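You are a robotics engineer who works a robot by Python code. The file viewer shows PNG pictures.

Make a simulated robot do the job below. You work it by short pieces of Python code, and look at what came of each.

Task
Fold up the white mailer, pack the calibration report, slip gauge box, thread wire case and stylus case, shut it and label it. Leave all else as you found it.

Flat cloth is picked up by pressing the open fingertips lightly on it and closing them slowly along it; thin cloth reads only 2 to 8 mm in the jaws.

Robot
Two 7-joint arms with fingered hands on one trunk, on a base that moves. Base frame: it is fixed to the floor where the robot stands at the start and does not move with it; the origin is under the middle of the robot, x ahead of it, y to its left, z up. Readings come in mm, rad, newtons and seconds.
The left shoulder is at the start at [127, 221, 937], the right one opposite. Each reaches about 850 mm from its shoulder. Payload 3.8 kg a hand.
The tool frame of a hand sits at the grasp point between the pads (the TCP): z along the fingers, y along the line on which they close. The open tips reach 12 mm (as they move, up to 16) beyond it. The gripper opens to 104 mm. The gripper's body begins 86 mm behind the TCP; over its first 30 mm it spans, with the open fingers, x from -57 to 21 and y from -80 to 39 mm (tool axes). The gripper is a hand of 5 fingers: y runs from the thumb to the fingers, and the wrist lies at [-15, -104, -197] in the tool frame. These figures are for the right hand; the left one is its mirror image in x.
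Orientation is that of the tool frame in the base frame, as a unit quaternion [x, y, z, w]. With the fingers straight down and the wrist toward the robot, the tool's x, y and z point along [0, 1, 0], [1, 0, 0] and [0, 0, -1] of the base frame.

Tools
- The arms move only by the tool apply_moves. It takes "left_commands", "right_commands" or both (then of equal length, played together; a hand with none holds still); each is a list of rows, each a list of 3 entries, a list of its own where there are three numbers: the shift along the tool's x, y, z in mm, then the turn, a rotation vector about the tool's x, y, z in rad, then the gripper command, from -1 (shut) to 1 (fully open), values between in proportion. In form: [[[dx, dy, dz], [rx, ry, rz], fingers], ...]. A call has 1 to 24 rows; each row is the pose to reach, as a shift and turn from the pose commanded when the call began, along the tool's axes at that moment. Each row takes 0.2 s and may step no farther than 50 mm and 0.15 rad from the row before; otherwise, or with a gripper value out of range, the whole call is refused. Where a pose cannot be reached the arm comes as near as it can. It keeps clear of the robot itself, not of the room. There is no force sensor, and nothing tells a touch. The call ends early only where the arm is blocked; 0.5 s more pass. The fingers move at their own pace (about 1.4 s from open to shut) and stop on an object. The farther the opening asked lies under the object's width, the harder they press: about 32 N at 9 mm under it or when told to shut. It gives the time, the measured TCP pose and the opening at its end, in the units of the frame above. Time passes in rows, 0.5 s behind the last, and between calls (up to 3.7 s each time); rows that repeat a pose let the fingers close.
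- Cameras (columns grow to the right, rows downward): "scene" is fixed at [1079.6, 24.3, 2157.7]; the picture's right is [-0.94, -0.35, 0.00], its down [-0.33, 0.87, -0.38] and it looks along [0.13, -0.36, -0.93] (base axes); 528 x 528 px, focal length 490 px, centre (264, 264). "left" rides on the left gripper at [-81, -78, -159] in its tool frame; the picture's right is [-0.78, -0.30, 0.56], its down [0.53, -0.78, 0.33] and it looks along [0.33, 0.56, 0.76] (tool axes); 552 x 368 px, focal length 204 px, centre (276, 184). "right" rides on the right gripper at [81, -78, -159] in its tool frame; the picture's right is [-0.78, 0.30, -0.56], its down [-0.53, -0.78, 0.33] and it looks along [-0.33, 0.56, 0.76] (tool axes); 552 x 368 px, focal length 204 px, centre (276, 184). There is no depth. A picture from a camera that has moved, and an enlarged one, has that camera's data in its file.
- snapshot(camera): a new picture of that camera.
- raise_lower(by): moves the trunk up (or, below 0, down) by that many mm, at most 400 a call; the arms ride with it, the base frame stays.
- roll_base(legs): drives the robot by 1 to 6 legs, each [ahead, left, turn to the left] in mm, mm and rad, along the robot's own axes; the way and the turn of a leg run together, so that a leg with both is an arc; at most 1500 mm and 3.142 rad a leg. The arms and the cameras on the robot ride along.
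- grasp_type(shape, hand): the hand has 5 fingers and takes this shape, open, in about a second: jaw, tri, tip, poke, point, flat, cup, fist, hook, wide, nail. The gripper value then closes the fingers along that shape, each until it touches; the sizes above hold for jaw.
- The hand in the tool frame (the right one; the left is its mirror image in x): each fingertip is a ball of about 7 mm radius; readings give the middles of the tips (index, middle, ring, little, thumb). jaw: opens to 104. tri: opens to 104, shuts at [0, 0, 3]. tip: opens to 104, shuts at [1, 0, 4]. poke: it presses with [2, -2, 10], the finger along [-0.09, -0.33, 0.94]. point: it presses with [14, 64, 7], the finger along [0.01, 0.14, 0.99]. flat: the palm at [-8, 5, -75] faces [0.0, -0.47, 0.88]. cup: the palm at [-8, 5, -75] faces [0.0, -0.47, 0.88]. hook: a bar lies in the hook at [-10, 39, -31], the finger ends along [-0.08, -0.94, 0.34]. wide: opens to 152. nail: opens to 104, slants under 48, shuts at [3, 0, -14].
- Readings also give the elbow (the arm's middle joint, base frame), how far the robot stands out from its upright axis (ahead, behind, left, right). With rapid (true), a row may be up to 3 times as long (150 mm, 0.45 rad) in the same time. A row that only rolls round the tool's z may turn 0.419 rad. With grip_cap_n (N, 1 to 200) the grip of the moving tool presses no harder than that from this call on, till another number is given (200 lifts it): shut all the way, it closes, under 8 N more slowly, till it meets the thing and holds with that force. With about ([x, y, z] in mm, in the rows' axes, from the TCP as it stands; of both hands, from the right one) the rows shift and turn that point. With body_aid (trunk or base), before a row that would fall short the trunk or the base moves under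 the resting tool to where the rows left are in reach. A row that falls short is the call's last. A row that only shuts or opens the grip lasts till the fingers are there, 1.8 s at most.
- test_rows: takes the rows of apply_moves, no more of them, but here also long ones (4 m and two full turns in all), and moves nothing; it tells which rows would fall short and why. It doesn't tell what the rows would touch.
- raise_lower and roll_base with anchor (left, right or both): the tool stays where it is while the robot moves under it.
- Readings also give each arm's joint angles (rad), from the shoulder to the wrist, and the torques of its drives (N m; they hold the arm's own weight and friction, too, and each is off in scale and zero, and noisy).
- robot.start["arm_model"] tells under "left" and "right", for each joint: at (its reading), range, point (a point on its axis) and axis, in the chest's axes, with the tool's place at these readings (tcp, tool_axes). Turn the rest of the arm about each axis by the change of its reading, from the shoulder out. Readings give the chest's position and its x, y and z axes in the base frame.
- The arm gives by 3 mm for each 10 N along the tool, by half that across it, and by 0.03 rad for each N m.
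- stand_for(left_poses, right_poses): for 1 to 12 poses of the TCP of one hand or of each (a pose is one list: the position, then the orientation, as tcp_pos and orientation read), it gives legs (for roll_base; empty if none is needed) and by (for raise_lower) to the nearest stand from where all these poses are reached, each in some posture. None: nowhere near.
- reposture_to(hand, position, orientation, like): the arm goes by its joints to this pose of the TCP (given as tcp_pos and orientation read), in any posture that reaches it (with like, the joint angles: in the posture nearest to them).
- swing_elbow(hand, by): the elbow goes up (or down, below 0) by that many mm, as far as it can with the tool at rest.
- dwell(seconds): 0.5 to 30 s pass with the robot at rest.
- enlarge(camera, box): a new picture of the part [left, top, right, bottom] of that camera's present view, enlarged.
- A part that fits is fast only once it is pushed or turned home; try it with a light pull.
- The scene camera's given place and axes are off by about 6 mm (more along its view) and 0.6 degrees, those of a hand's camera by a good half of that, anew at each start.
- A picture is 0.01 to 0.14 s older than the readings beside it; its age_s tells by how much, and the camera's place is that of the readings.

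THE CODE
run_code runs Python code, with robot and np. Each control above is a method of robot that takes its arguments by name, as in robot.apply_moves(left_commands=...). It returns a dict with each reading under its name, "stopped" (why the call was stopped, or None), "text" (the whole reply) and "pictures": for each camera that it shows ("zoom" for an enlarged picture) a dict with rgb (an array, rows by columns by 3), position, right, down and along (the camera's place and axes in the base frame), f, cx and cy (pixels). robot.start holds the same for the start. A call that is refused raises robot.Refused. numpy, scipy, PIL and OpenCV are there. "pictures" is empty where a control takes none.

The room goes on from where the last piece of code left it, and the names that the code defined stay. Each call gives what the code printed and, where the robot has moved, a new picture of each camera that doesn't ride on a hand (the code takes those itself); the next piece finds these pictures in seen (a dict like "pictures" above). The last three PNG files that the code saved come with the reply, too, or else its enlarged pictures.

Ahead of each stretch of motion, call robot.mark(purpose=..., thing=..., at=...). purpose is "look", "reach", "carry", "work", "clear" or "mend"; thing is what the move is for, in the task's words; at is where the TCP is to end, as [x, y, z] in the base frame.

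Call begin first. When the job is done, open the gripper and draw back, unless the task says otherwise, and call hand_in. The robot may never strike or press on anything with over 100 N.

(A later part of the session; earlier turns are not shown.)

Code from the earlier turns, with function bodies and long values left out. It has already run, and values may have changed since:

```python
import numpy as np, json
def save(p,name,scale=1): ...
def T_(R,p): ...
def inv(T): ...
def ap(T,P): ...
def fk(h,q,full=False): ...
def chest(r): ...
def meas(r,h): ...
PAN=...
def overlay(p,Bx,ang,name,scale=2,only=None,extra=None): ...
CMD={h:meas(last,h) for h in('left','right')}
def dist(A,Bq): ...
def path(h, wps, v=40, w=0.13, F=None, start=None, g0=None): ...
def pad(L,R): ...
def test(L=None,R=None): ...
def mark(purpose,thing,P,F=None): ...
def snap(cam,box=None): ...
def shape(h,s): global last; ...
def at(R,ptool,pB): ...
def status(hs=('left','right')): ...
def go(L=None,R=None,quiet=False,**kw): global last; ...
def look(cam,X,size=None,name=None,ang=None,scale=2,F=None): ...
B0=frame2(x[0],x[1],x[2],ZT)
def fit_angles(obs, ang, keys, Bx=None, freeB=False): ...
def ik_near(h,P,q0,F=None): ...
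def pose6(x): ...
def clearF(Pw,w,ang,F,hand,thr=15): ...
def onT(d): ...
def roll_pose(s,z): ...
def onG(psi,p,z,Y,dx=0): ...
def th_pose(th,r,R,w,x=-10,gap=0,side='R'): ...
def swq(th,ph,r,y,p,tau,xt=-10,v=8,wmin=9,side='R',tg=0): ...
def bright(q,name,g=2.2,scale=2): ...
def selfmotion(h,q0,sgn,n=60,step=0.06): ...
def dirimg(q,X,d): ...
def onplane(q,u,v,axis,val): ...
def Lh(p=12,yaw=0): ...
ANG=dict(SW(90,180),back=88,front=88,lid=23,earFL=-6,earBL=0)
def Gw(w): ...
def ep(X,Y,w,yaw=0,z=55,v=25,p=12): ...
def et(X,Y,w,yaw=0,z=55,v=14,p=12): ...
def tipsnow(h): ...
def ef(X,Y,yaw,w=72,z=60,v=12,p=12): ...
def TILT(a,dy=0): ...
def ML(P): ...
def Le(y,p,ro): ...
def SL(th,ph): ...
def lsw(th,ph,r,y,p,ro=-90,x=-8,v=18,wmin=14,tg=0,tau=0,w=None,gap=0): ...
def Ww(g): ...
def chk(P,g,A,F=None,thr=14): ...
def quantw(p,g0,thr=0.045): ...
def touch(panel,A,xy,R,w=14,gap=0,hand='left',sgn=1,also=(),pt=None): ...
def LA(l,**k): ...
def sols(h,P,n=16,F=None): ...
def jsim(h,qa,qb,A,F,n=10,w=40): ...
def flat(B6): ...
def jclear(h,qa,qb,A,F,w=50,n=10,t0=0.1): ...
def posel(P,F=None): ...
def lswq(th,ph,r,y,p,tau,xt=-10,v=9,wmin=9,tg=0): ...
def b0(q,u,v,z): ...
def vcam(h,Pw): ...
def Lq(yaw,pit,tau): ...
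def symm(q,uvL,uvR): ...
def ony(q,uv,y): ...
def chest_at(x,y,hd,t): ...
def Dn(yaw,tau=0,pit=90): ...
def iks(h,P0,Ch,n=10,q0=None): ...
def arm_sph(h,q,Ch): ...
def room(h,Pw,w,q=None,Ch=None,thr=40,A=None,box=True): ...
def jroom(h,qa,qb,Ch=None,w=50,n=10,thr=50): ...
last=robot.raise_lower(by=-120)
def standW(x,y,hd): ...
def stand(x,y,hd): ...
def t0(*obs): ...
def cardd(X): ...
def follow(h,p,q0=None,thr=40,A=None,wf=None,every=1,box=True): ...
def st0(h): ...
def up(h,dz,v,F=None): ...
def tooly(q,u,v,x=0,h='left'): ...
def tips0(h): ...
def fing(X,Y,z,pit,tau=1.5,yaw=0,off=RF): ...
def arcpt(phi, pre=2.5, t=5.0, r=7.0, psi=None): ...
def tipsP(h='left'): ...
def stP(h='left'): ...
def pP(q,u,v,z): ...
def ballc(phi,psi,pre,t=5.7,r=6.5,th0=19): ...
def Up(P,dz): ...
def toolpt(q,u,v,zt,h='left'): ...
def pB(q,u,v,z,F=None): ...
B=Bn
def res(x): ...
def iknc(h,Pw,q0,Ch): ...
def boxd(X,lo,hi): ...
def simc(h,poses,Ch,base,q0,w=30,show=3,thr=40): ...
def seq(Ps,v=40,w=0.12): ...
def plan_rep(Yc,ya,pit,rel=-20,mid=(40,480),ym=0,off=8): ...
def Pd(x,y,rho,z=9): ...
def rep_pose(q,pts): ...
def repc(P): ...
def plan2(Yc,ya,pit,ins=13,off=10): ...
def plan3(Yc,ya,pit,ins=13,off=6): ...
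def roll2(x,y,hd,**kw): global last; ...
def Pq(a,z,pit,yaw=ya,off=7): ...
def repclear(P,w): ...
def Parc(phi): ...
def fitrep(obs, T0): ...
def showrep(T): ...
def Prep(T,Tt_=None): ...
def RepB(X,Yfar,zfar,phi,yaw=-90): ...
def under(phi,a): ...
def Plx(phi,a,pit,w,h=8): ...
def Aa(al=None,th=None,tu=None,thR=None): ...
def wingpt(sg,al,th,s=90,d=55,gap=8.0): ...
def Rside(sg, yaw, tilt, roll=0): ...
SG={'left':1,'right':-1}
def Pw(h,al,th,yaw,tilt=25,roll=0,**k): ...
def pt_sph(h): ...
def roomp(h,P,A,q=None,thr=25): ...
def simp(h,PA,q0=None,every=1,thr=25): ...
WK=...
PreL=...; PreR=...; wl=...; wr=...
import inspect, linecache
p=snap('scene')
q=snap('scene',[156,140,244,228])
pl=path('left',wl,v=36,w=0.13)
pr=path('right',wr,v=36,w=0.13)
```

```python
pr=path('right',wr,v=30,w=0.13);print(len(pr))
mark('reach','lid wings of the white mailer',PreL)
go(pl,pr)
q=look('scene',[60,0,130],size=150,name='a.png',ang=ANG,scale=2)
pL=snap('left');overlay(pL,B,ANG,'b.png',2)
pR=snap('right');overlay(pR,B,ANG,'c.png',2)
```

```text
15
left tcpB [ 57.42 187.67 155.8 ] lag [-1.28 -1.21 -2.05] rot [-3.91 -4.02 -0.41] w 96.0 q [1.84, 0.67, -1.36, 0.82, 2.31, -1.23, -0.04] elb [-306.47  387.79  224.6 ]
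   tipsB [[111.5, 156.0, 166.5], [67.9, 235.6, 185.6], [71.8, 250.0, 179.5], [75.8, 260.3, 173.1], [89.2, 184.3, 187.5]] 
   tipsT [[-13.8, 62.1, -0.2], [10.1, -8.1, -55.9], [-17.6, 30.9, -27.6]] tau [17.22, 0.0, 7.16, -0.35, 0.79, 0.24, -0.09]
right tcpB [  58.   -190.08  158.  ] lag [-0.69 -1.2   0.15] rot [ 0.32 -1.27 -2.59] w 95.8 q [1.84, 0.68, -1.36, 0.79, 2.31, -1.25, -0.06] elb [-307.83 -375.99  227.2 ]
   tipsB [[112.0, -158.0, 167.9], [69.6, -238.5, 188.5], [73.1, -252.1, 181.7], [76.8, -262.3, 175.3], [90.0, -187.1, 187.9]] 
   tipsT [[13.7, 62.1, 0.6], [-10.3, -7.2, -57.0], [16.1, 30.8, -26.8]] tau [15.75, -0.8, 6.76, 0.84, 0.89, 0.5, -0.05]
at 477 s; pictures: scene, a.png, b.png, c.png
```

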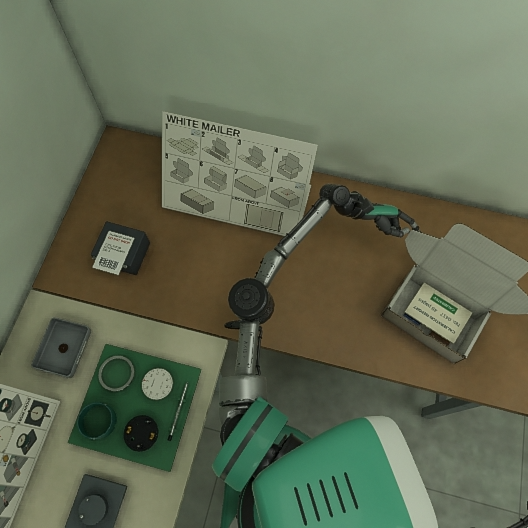

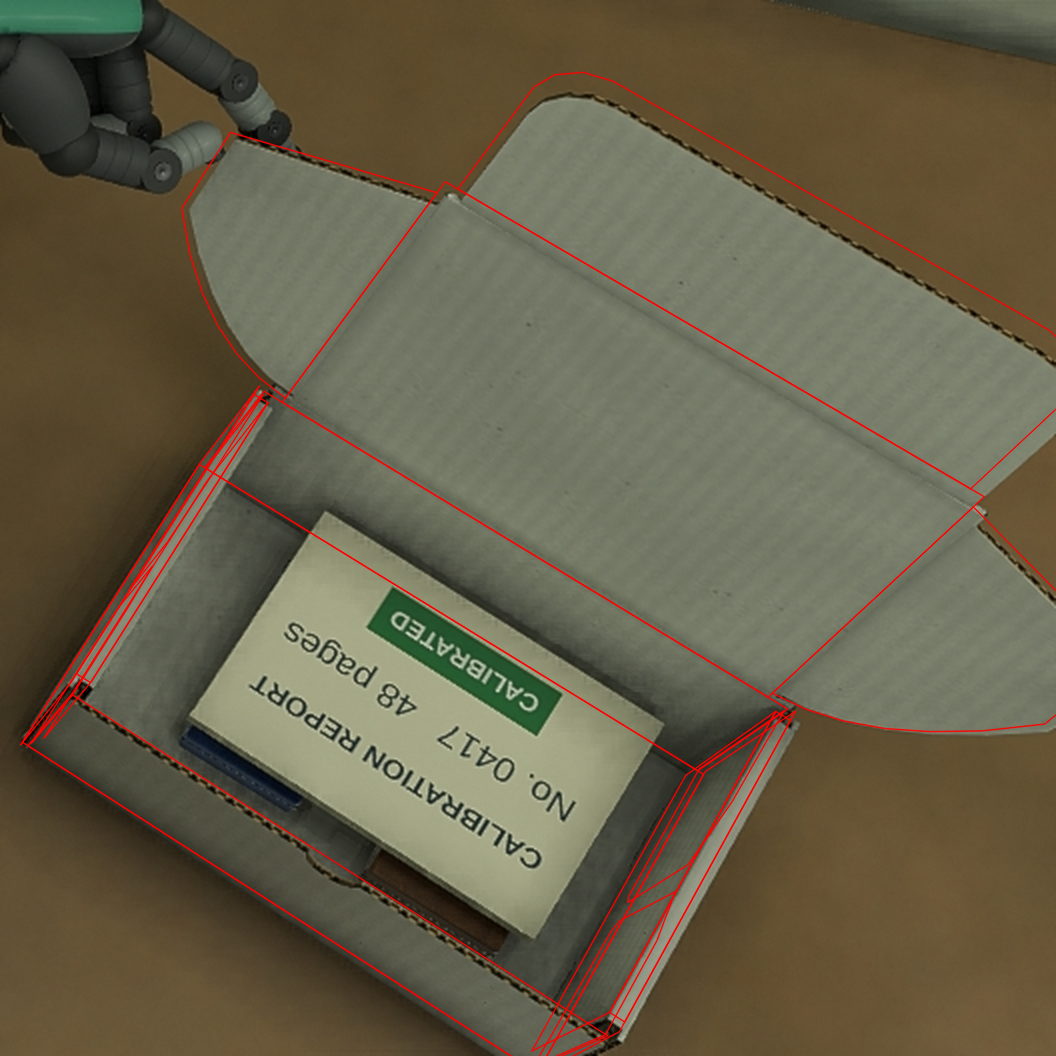

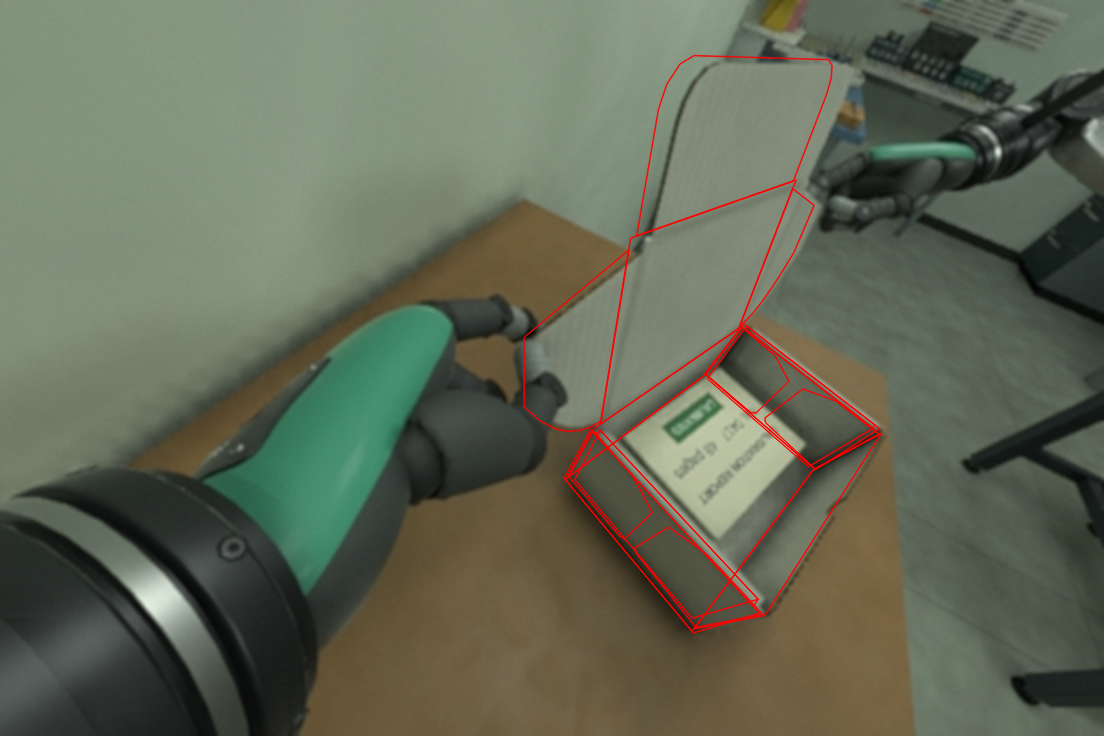

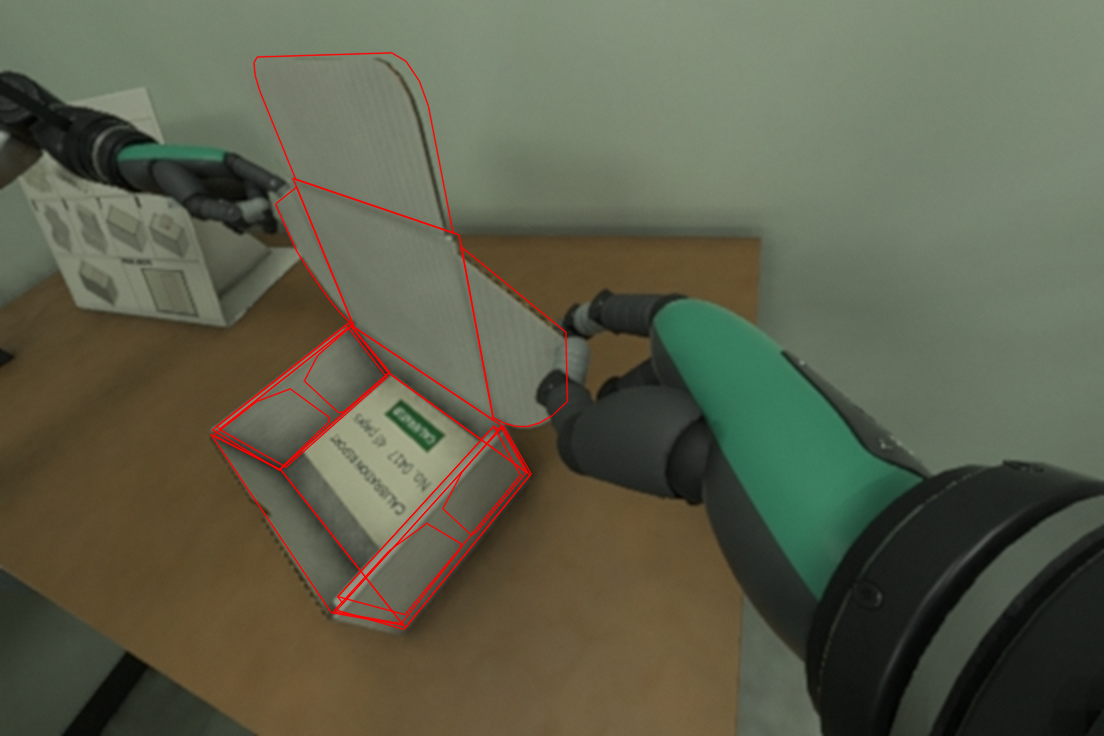

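```python
def wk(h,K,tilt=42,v=14,w=0.09,**k): return path(h,[(Pw(h,a_,t_,y_,tilt,**k),None) for a_,t_,y_ in K],v=v,w=w)
K=WK[:6]
L_=wk('left',K);R_=wk('right',K);print(len(L_),len(R_))
mark('work','lid wings of the white mailer',Pw('left',*K[-1],42))
go(L_,R_)
A1=Aa(17,46)
def views(A,size=150,c=[20,0,120]):
    global q,pL,pR
    q=look('scene',c,size=size,name='a.png',ang=A,scale=2)
    pL=snap('left');overlay(pL,B,A,'b.png',2)
    pR=snap('right');overlay(pR,B,A,'c.png',2)
views(A1)
```

```text
9 9
left tcpB [-48.3  156.69 148.  ] lag [-0.15  0.78 -1.76] rot [-1.54 -3.63  3.82] w 0.0 q [1.91, 1.23, -1.52, 1.88, 1.82, -0.69, 0.87] elb [-428.93  492.4   225.6 ]
   tipsB [[13.6, 146.8, 158.6], [-55.9, 205.1, 177.8], [-57.4, 220.0, 171.8], [-57.5, 231.0, 165.4], [-17.4, 165.1, 179.6]] 
   tipsT [[-13.8, 62.1, -0.2], [10.1, -8.1, -55.9], [-17.6, 30.9, -27.6]] tau [11.35, -1.68, 9.3, -2.05, 0.24, 0.5, -0.09]
right tcpB [ -49.34 -156.65  152.1 ] lag [-1.18 -0.74  2.34] rot [-3.64 -4.02 -5.42] w 95.8 q [1.9, 1.24, -1.5, 1.87, 1.84, -0.72, 0.83] elb [-431.29 -482.02  225.6 ]
   tipsB [[13.6, -147.4, 161.9], [-56.1, -205.9, 182.7], [-57.7, -219.9, 176.0], [-57.9, -230.7, 169.6], [-18.6, -165.3, 182.2]] 
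   tipsT [[12.8, 63.1, -0.1], [-10.3, -7.2, -57.0], [16.1, 30.8, -26.8]] tau [10.67, -1.7, 9.57, -0.27, 0.28, 0.83, -0.1]
at 480 s; pictures: scene, a.png, b.png, c.png
```

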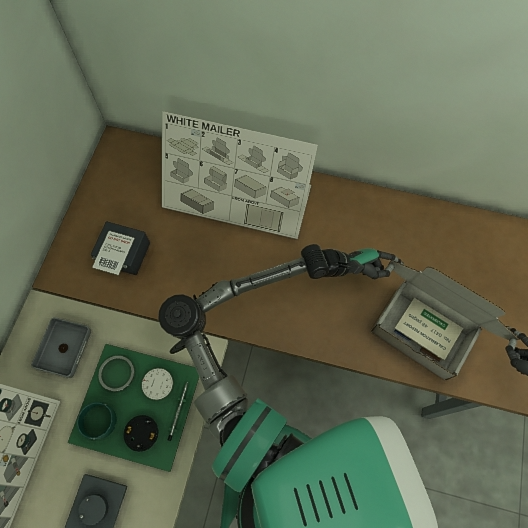

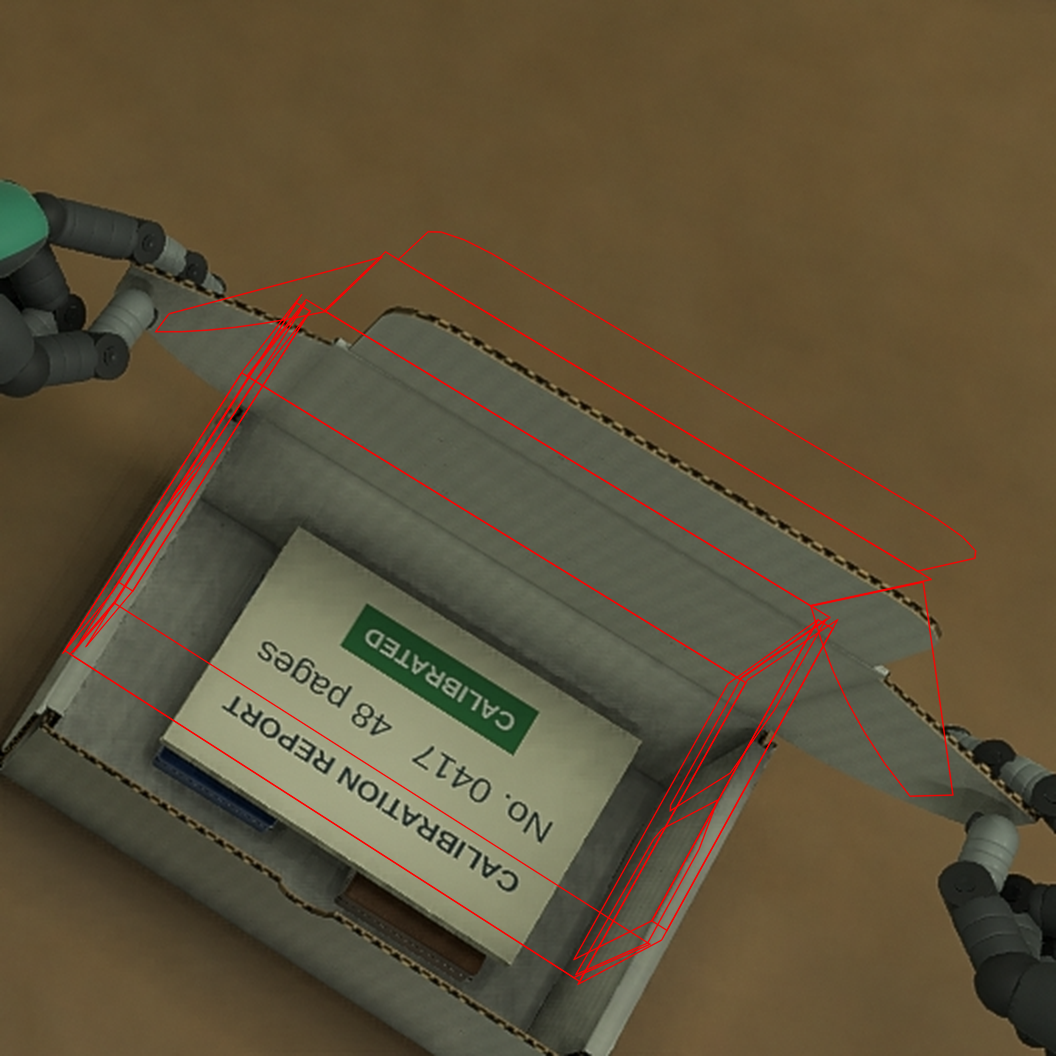

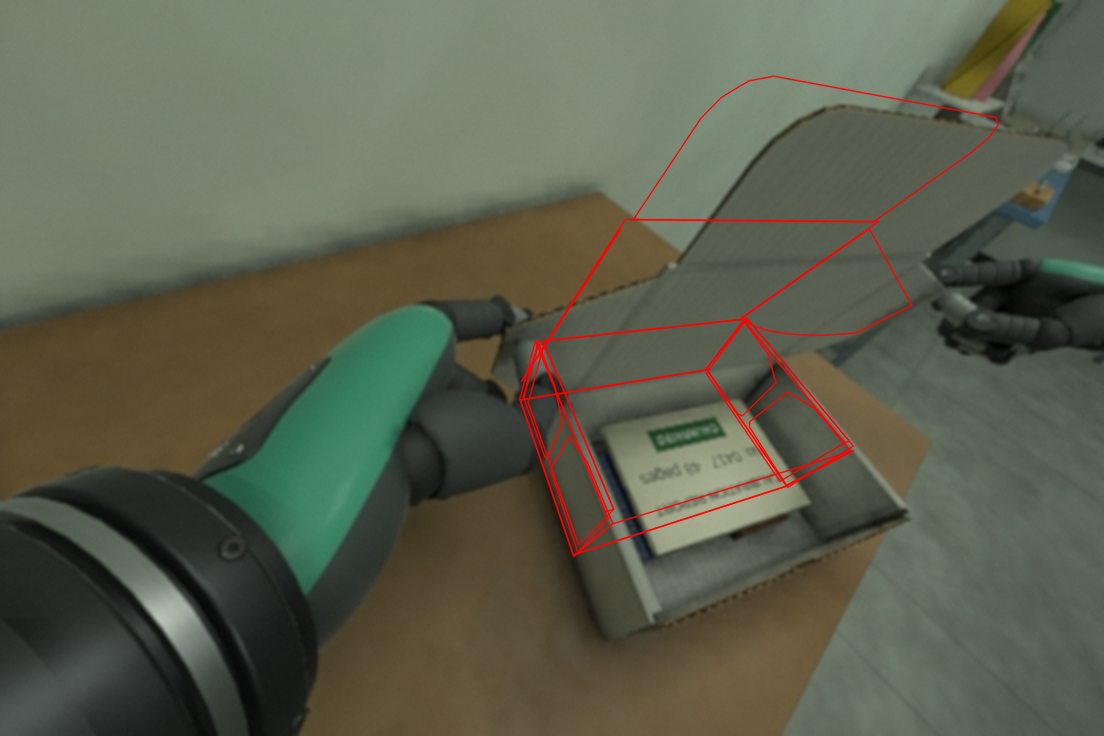

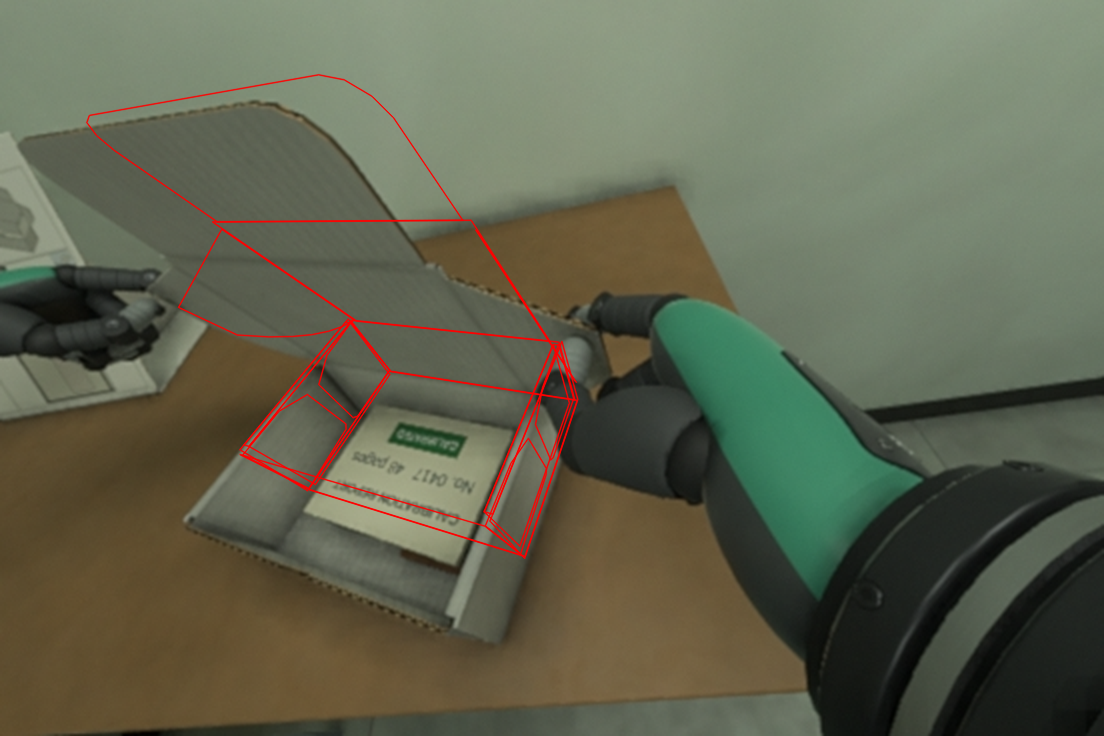

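```python
q1=q
q2=look('scene',[-40,0,80],size=170,name='a.png',scale=2)
obs=[(q2,)]
save(pL,'b.png',2);save(pR,'c.png',2)
```

```text
at 480 s; pictures: a.png, b.png, c.png
```

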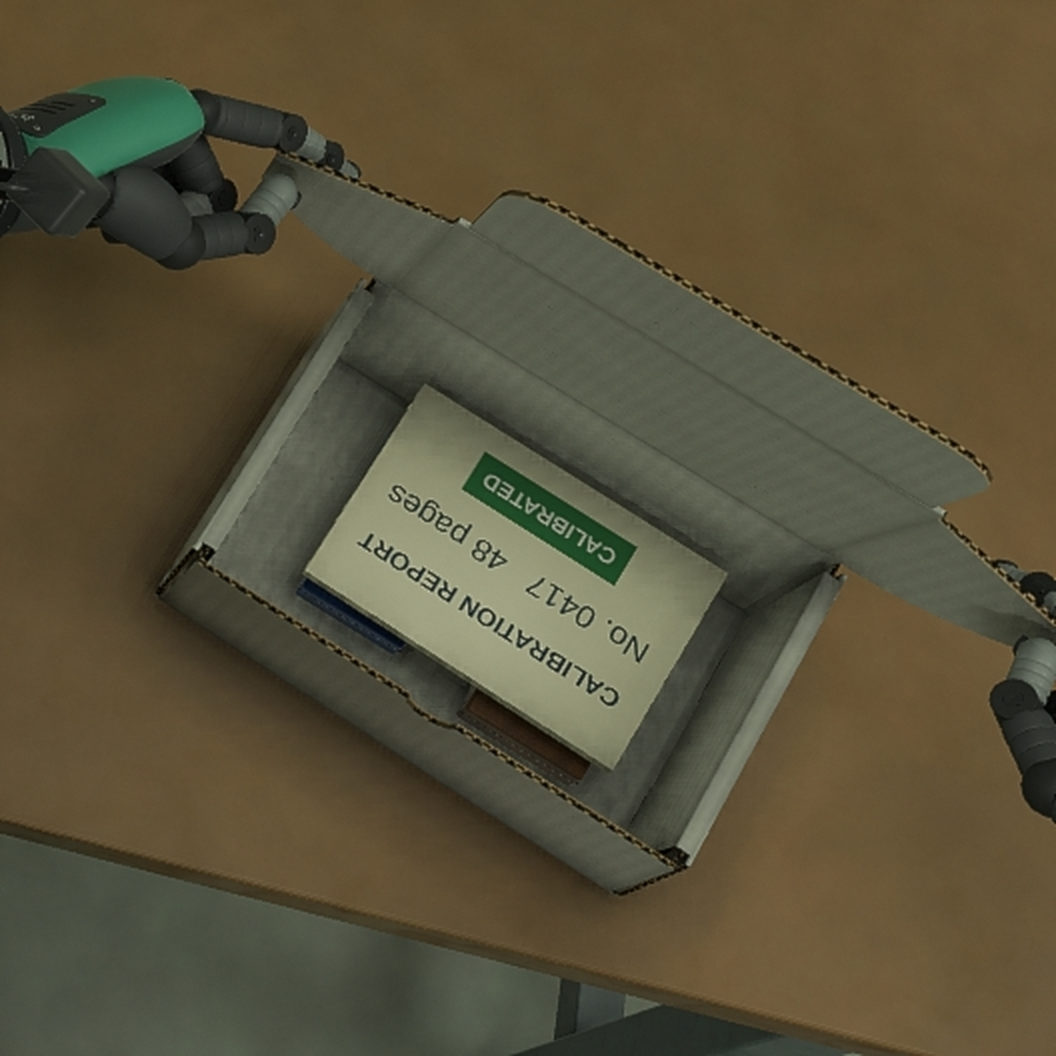

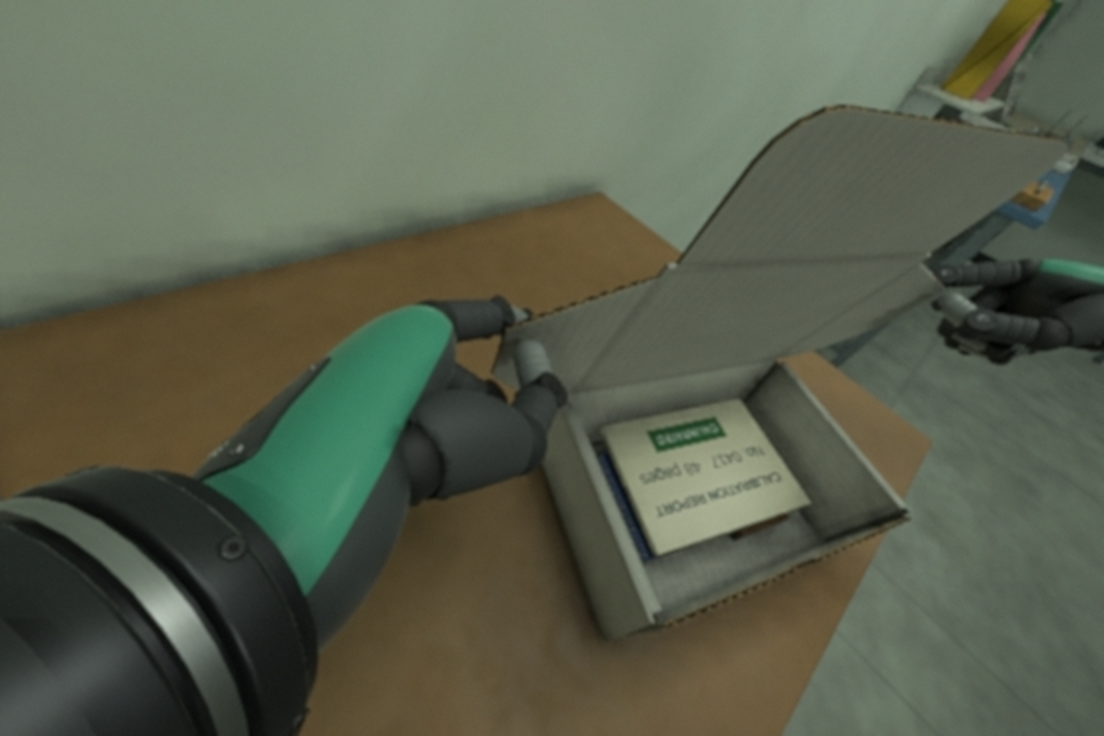

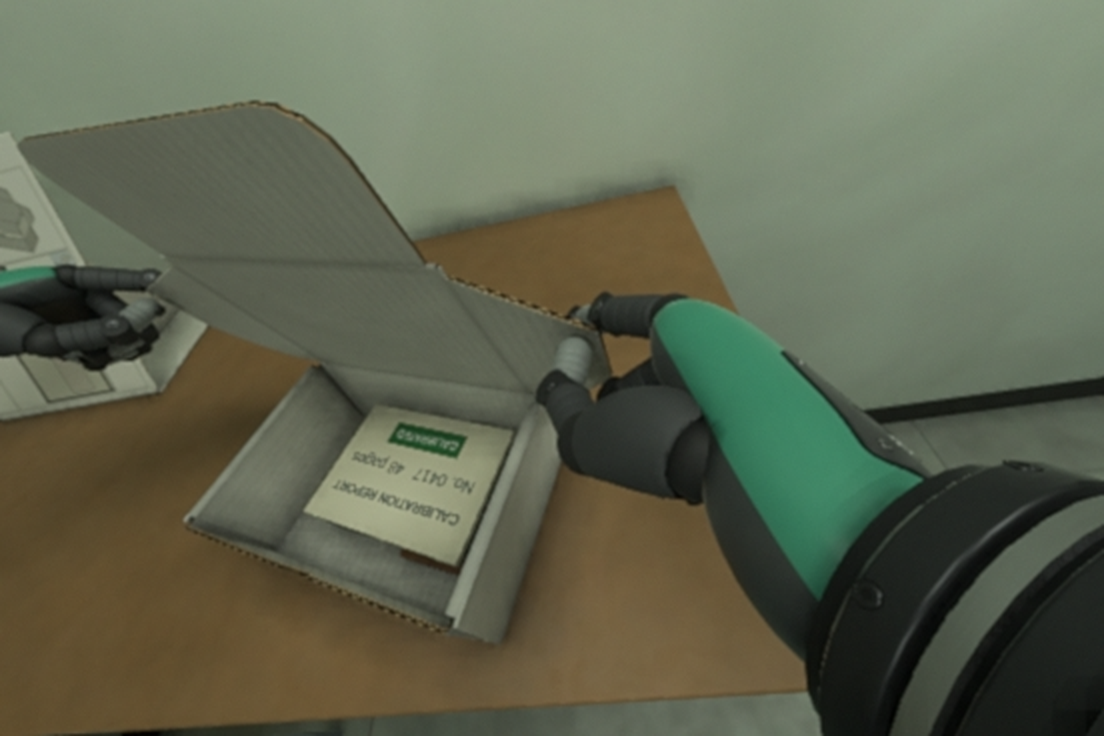

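```python
obs=[(q2,'base',(-73,114,-1.5),157,597),(q2,'base',(-73,-114,-1.5),617,897),(q2,'front',(-153,110.5),193,551),(q2,'front',(-153,-110.5),686,870),
(q2,'back',(153,110.5),366,281),(q2,'back',(153,-110.5),843,568),(q2,'lid',(293,102.5),464,219),(q2,'lid',(293,-102.5),944,509),(q2,'wingL',(261,174),279,152),
(pL,'lid',(293,102.5),668,265),(pL,'wingL',(261,174),507,326),(pL,'wingR',(261,-174),944,290),(pL,'front',(-153,110.5),655,627),(pL,'front',(-153,-110.5),908,517),
(pR,'lid',(293,-102.5),436,264),(pR,'wingR',(261,-174),600,330),(pR,'wingL',(261,174),146,291),(pR,'front',(-153,110.5),186,524),(pR,'front',(-153,-110.5),452,632),
(q2,'tuck',(369,78),526,194),(q2,'tuck',(369,-78),975,459)]
A1,Bn=fit_angles(obs,Aa(15,5),['lid','wingL','wingR','tuck'],freeB=True)
overlay(q2,Bn,A1,'a.png',2);overlay(pL,Bn,A1,'b.png',2);overlay(pR,Bn,A1,'c.png',2)
print(inv(B0)@Bn, ap(inv(B0)@Bn,[[-73,-114,0],[-73,114,0]]))
```

```text
{'lid': np.float64(10.6), 'wingL': np.float64(4.2), 'wingR': np.float64(5.8), 'tuck': np.float64(2.3)} [-54.83  -1.22   0.31] res [ 1.02  0.9   3.64  3.41  2.45  1.35  2.39  0.96  1.01  0.96  0.86  2.72  1.91  0.83  1.    1.87  2.61  0.73  3.37 12.95  6.32]
[[  0.94   0.35   0.   -29.19]
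 [ -0.35   0.94   0.     6.76]
 [  0.     0.     1.     0.  ]
 [  0.     0.     0.     1.  ]] [[-137.37  -74.62    0.  ]
 [ -57.84  139.07    0.  ]]
at 480 s; pictures: a.png, b.png, c.png
```

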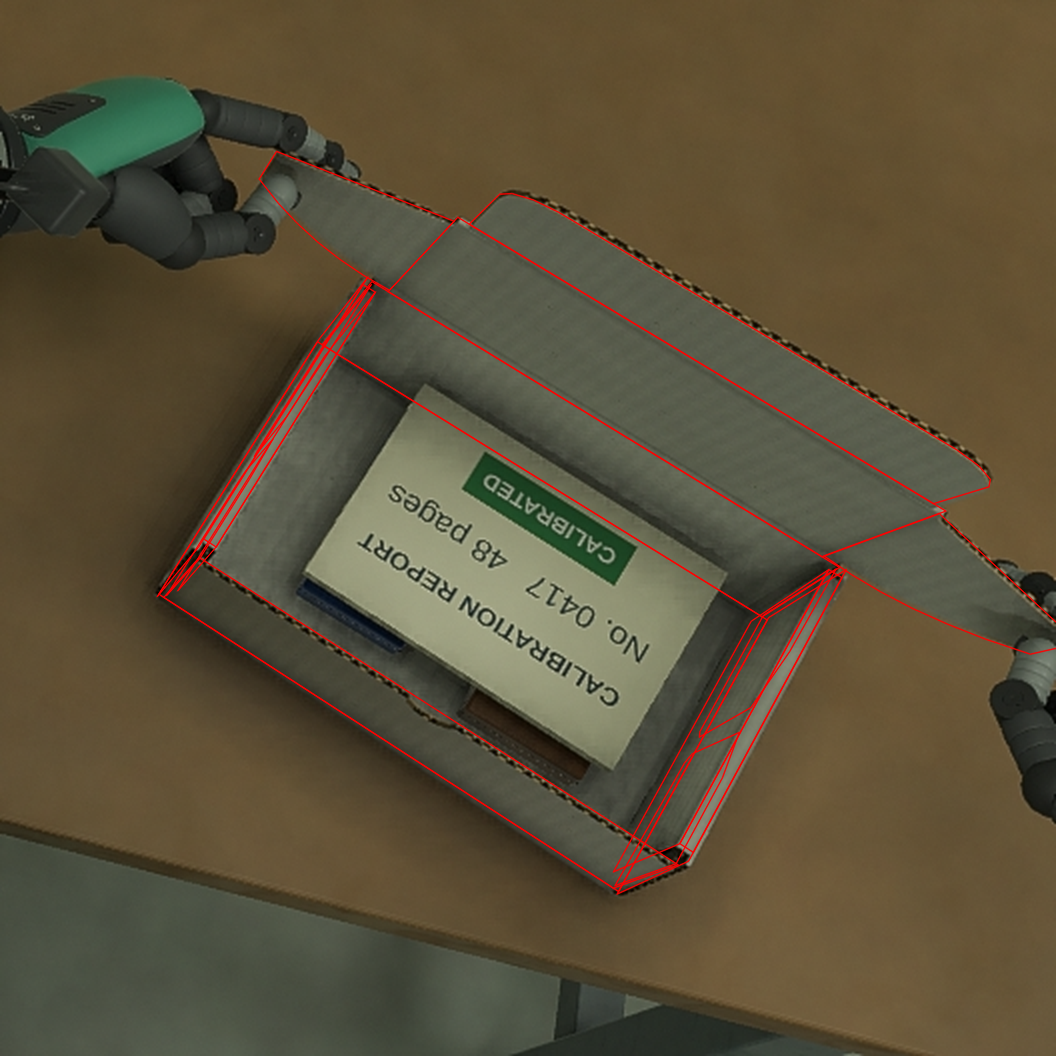

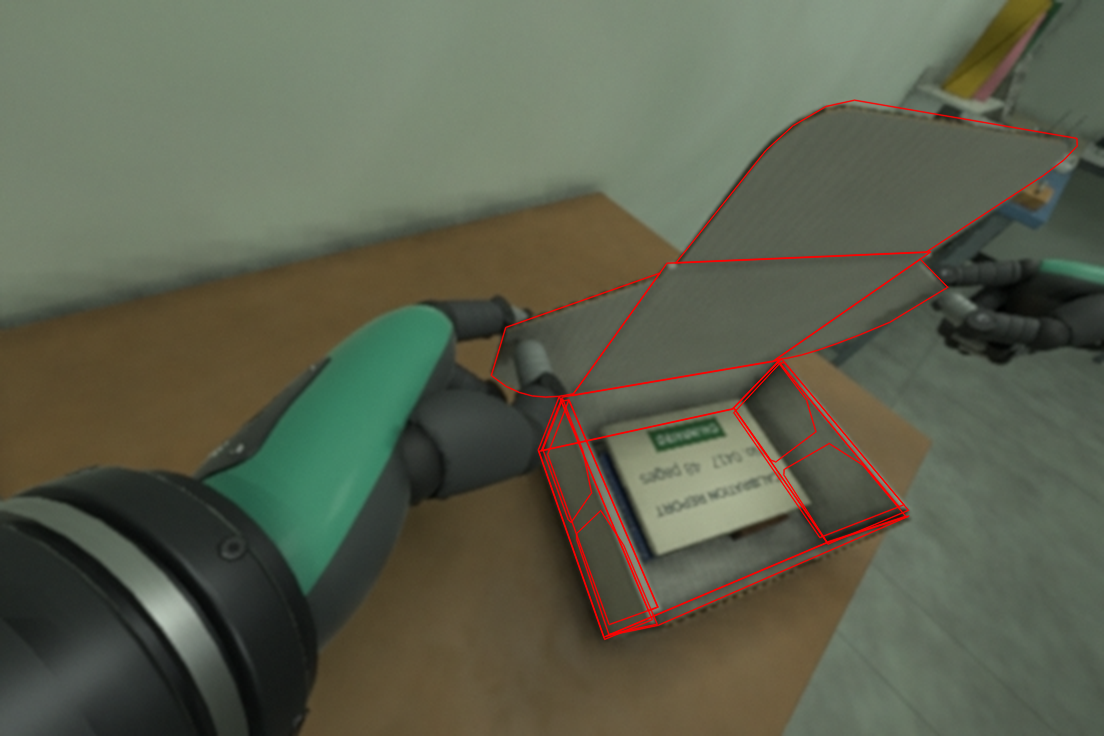

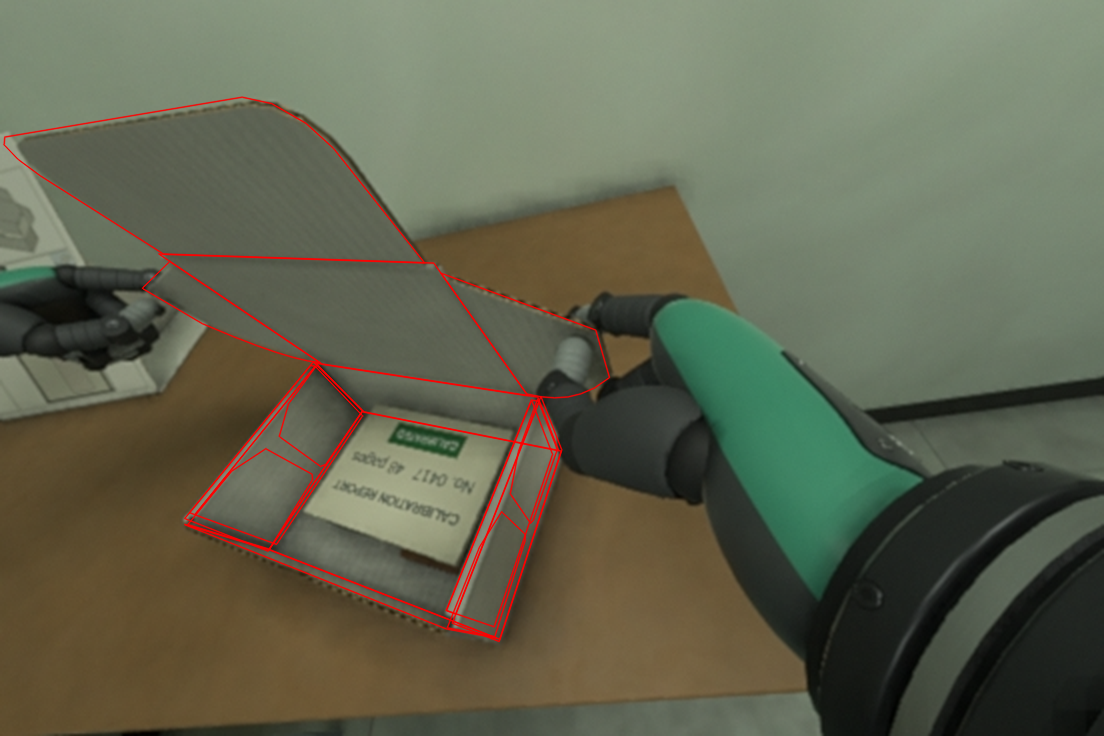

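```python
B=Bn;Bb=inv(B0)@B;ANG=A1
status()
qa=look('scene',[50,175,180],size=60,name='a.png',scale=2)
qb=look('right',[50,175,180],size=110,name='b.png',scale=2)
qc=look('left',[40,165,175],size=140,name='c.png',scale=2)
```

```text
left tcpB [  7.38 157.88 148.  ] lag [-0.14  0.78 -1.76] rot [-1.56 -3.62  3.82] w 0.0 q [1.91, 1.23, -1.52, 1.88, 1.82, -0.69, 0.87] elb [-371.41  495.65  225.6 ]
   tipsB [[69.3, 147.6, 158.6], [0.1, 206.4, 177.8], [-1.4, 221.2, 171.8], [-1.4, 232.2, 165.4], [38.3, 166.1, 179.6]] 
   tipsT [[-13.8, 62.1, -0.2], [10.1, -8.1, -55.9], [-17.6, 30.9, -27.6]] tau [11.35, -1.68, 9.3, -2.05, 0.24, 0.5, -0.09]
right tcpB [   4.64 -155.45  152.1 ] lag [-1.19 -0.73  2.34] rot [-3.66 -4.   -5.42] w 95.8 q [1.9, 1.24, -1.5, 1.87, 1.84, -0.72, 0.83] elb [-379.08 -478.74  225.6 ]
   tipsB [[67.6, -146.5, 161.9], [-2.4, -204.6, 182.7], [-4.0, -218.6, 176.0], [-4.3, -229.5, 169.6], [35.4, -164.3, 182.2]] 
   tipsT [[12.8, 63.1, -0.1], [-10.3, -7.2, -57.0], [16.1, 30.8, -26.8]] tau [10.67, -1.7, 9.57, -0.27, 0.28, 0.83, -0.1]
at 480 s; pictures: a.png, b.png, c.png
```

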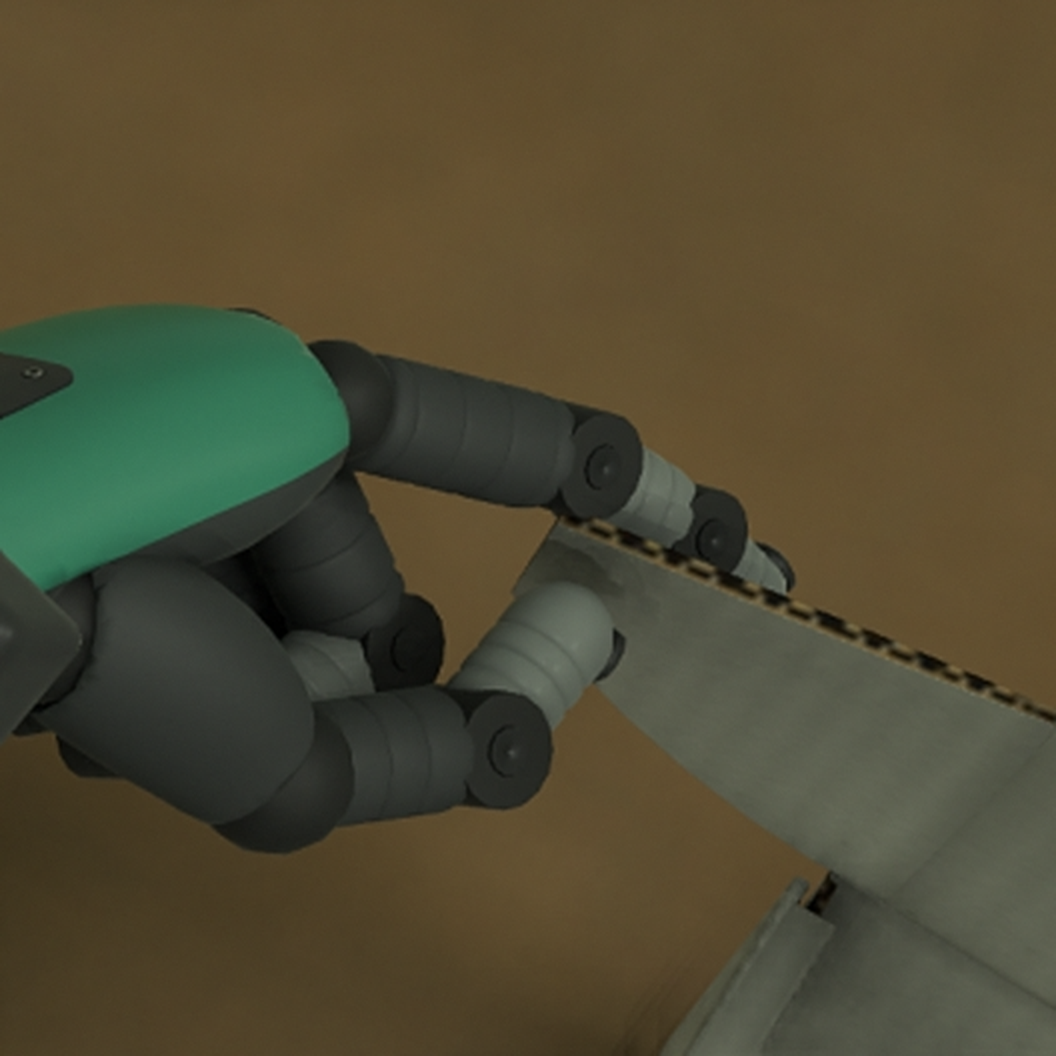

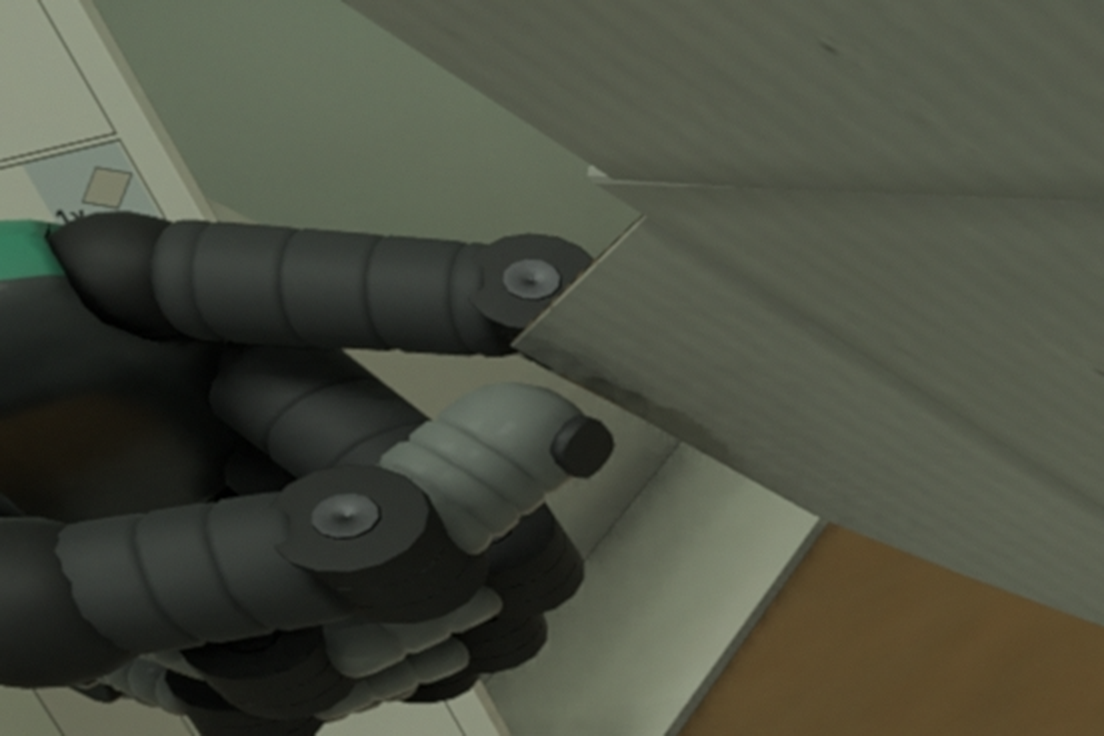

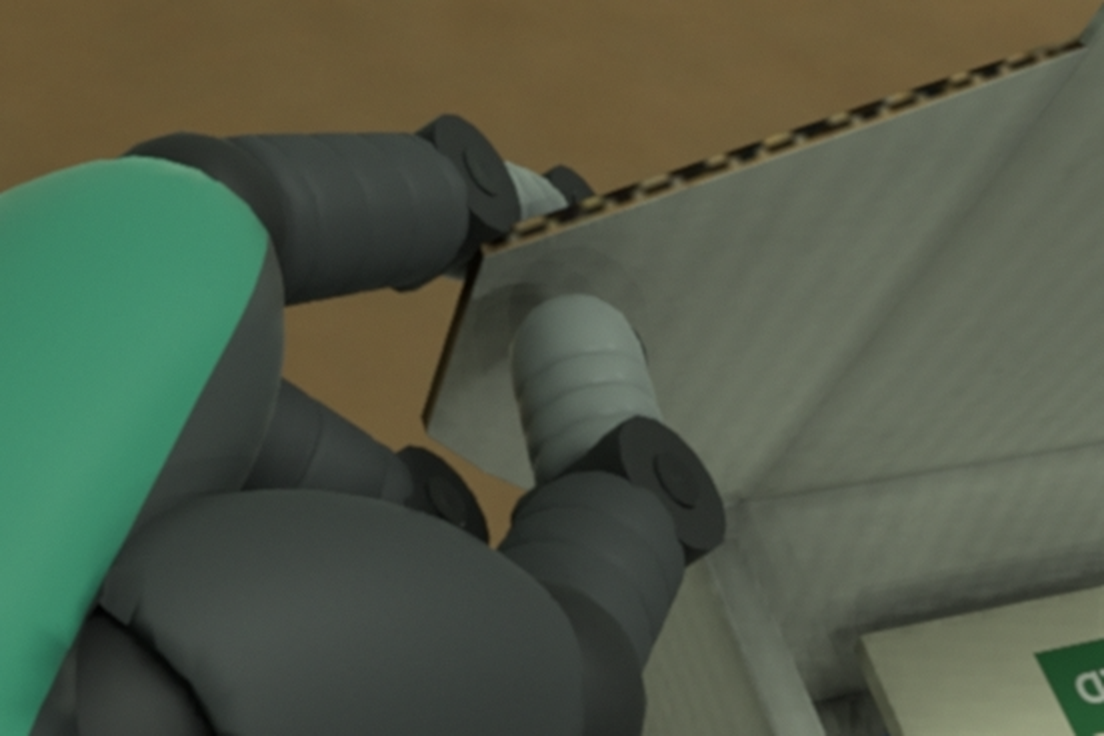

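```python
import re
FT=np.array([0,0.883,0.469]);NT=np.array([0,-0.469,0.883])
def Rfn(f,n):
    f=np.array(f,float);f/=np.linalg.norm(f);n=np.array(n,float);n=n-f*(f@n);n/=np.linalg.norm(n)
    y=FT[1]*f+NT[1]*n;z=FT[2]*f+NT[2]*n;return np.c_[np.cross(y,z),y,z]
def Rflat(sg,yaw,pit,tilt=0):
    # fingers along +X, turned inward by yaw, down by pit; palm inward, turned down by tilt
    y,p,t=np.radians([yaw,pit,tilt]);f=np.array([np.cos(p)*np.cos(y),-np.cos(p)*np.sin(y),-np.sin(p)]);n0=np.array([-np.sin(y),-np.cos(y),0]);d=np.cross(f,n0)
    if d[2]>0:d=-d
    n=n0*np.cos(t)+d*np.sin(t);m=np.array([1,sg,1]);return Rfn(f*m,n*m)
MT={'left':np.array([9,106,-24.]),'right':np.array([-9,106,-24.])}
print(ap(inv(B),chest(last)[:3,3]),last['trunk travel left (down, up)'],[ap(inv(B)@chest(last),fk(h,np.array(last[h+'_joint angles']),True)[1][1]) for h in('left','right')])
print([ (j['range']) for j in robot.start['arm_model']['left']['joints']] if 'joints' in robot.start['arm_model']['left'] else robot.start['arm_model']['left'])
```

```text
[-535.87    8.78  222.9 ] [-150.0, 306.0] [array([-496.47,  229.82,  213.45]), array([-498.33, -212.38,  213.59])]
{'at': [2.50507, 0.17366, -1.09258, 1.50604, 1.38806, -2.0101, 1.25838], 'range': [[-1.15192, 2.96706], [-0.40143, 2.56563], [-2.56563, 2.56563], [0.03491, 2.51327], [-2.86234, 2.86234], [-2.00713, 2.00713], [-3.00197, 3.00197]], 'point': [[39.6, 152.2, 0.1], [39.6, 221.2, 0.1], [90.9, 236.4, 69.5], [202.3, 245.8, 243.2], [194.8, 162.2, 312.8], [141.1, -29.9, 412.6], [189.5, -29.9, 386.4]], 'axis': [[0.0, -1.0, 0.0001], [-0.8044, 0.0001, 0.5941], [-0.5852, -0.1728, -0.7923], [0.7614, -0.4534, -0.4634], [0.2406, 0.8614, -0.4474], [-0.4536, -0.3077, -0.8364], [-0.879, -0.0005, 0.4769]], 'slides': [False, False, False, False, False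, False, False], 'tcp': [318.0, -44.8, 276.5], 'tool_axes': [[-0.0006, 1.0, -0.0001], [0.9098, 0.0006, 0.415], [0.415, 0.0002, -0.9098]]}
at 480 s; pictures: none, as the robot has not moved
```

```python
def fl_sph(h):
    S=[];N=[]
    for nm,(m,t) in FLF.items():
        m=np.array(m,float);t=np.array(t,float)
        for k,(u,r) in enumerate(((1,7.3),(0.88,8),(0.75,8.5),(0.62,8.5),(0.5,9.5),(0.33,9.5),(0.16,10),(0,12))):
            S.append([*(m+(t-m)*u),r]);N.append(nm+str(k))
    for x in(5,-18,-41):
        for y,z in((15,-88),(-8,-98),(-30,-108),(-55,-125)): S.append([x,y,z,17]);N.append('palm')
    for t in np.linspace(0,1,4): S.append([-15,-60-44*t,-135-62*t,38]);N.append('wrist')
    S+=[[81,-78,-159,24],[50,-85,-165,14]];N+=['cam','cam'];S=np.array(S,float)
    if h=='left': S[:,0]*=-1
    return S,N
FLF={'ix':((7,28,-76),(14,103,-25)),'mi':((-10,28,-76),(-9,106,-24)),'ri':((-26,26,-77),(-30,102,-25)),'li':((-42,20,-80),(-52,85,-35)),'th':((10,-35,-85),(41,30,-55))}
pt_sph0=pt_sph
pt_sph=fl_sph
def edgept(sg,al,th,s=88): return wingpt(sg,al,th,s=s,d=72.5,gap=0)
def Pedge(h,al,th,yaw,pit,back=42,s=88,off=0):
    R=Rflat(SG[h],yaw,pit);return at(R,MT[h]-back*FT+(9+off)*NT,edgept(SG[h],al,th,s))
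def Ptip(h,al,th,yaw,pit,s=100,d=38): return at(Rflat(SG[h],yaw,pit),MT[h],wingpt(SG[h],al,th,s=s,d=d,gap=8))
for dx in(0,80):
    Sh=T_(np.eye(3),[dx,0,0]);print('dx',dx)
    PA=[(Pedge('left',0,3,20,35,off=70),Aa(0,3)),(Pedge('left',0,3,20,35),Aa(0,3)),(Pedge('left',5,30,17,35),Aa(5,30)),(Pedge('left',10,70,15,35),Aa(10,70)),(Ptip('left',12,95,15,35),Aa(12,95)),(Ptip('left',42,95,15,25),Aa(42,95))]
    q=np.array(last['left_joint angles'])
    for P,A in PA:
        q,e=ik_near('left',Sh@P,q);print(ap(P,MT['left']).round(0),q.round(2).tolist(),round(e,3),ap(inv(B)@chest(last),fk('left',q,True)[1][3]).round(0),roomp('left',P,A,None,12))
```

```text
dx 0
[129. 236. 148.] [1.95, 1.18, -1.5, 1.66, 2.09, -0.82, 1.34] 0.0 [-359.  488.  234.] []
[106. 171. 148.] [2.0, 1.15, -1.56, 1.83, 1.91, -0.72, 1.61] 0.0 [-351.  483.  241.] ['wingL:ri2 0,ix4 3']
[ 66. 163. 145.] [2.05, 1.24, -1.6, 2.04, 1.73, -0.69, 1.86] 0.0 [-375.  495.  242.] ['wingL:ri2 -1,ri1 1']
[ 27. 126. 135.] [2.09, 1.23, -1.63, 2.22, 1.46, -0.68, 2.21] 0.0 [-374.  495.  245.] ['wingL:ri0 -3,ri1 -3']
[ 15. 106. 174.] [2.16, 1.17, -1.58, 2.22, 1.5, -0.76, 2.29] 0.0 [-363.  487.  261.] ['wingL:ix0 -7,ix1 -3']
[-22. 106. 133.] [2.02, 1.36, -1.67, 2.5, 0.94, -0.58, 2.58] 0.0 [-406.  509.  229.] ['lid:ix0 12', 'wingL:ix0 -6,ix1 -3', 'sideL:li0 11']
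dx 80
[129. 236. 148.] [1.92, 0.91, -1.48, 1.24, 2.17, -0.89, 1.16] 0.0 [-295.  442.  237.] []
[106. 171. 148.] [1.97, 0.91, -1.56, 1.45, 2.05, -0.76, 1.4] 0.0 [-296.  442.  245.] ['wingL:ri2 0,ix4 3']
[ 66. 163. 145.] [2.04, 1.02, -1.63, 1.7, 1.89, -0.67, 1.65] 0.0 [-322.  463.  252.] ['wingL:ri2 -1,ri1 1']
[ 27. 126. 135.] [2.12, 1.04, -1.72, 1.9, 1.63, -0.61, 2.01] 0.0 [-328.  466.  261.] ['wingL:ri0 -3,ri1 -3']
[ 15. 106. 174.] [2.19, 1.0, -1.69, 1.91, 1.63, -0.68, 2.09] 0.0 [-324.  458.  277.] ['wingL:ix0 -7,ix1 -3']
[-22. 106. 133.] [2.08, 1.17, -1.77, 2.21, 1.05, -0.47, 2.45] 0.0 [-359.  487.  245.] ['lid:ix0 12', 'wingL:ix0 -6,ix1 -3', 'sideL:li0 11']
at 480 s; pictures: none, as the robot has not moved
```

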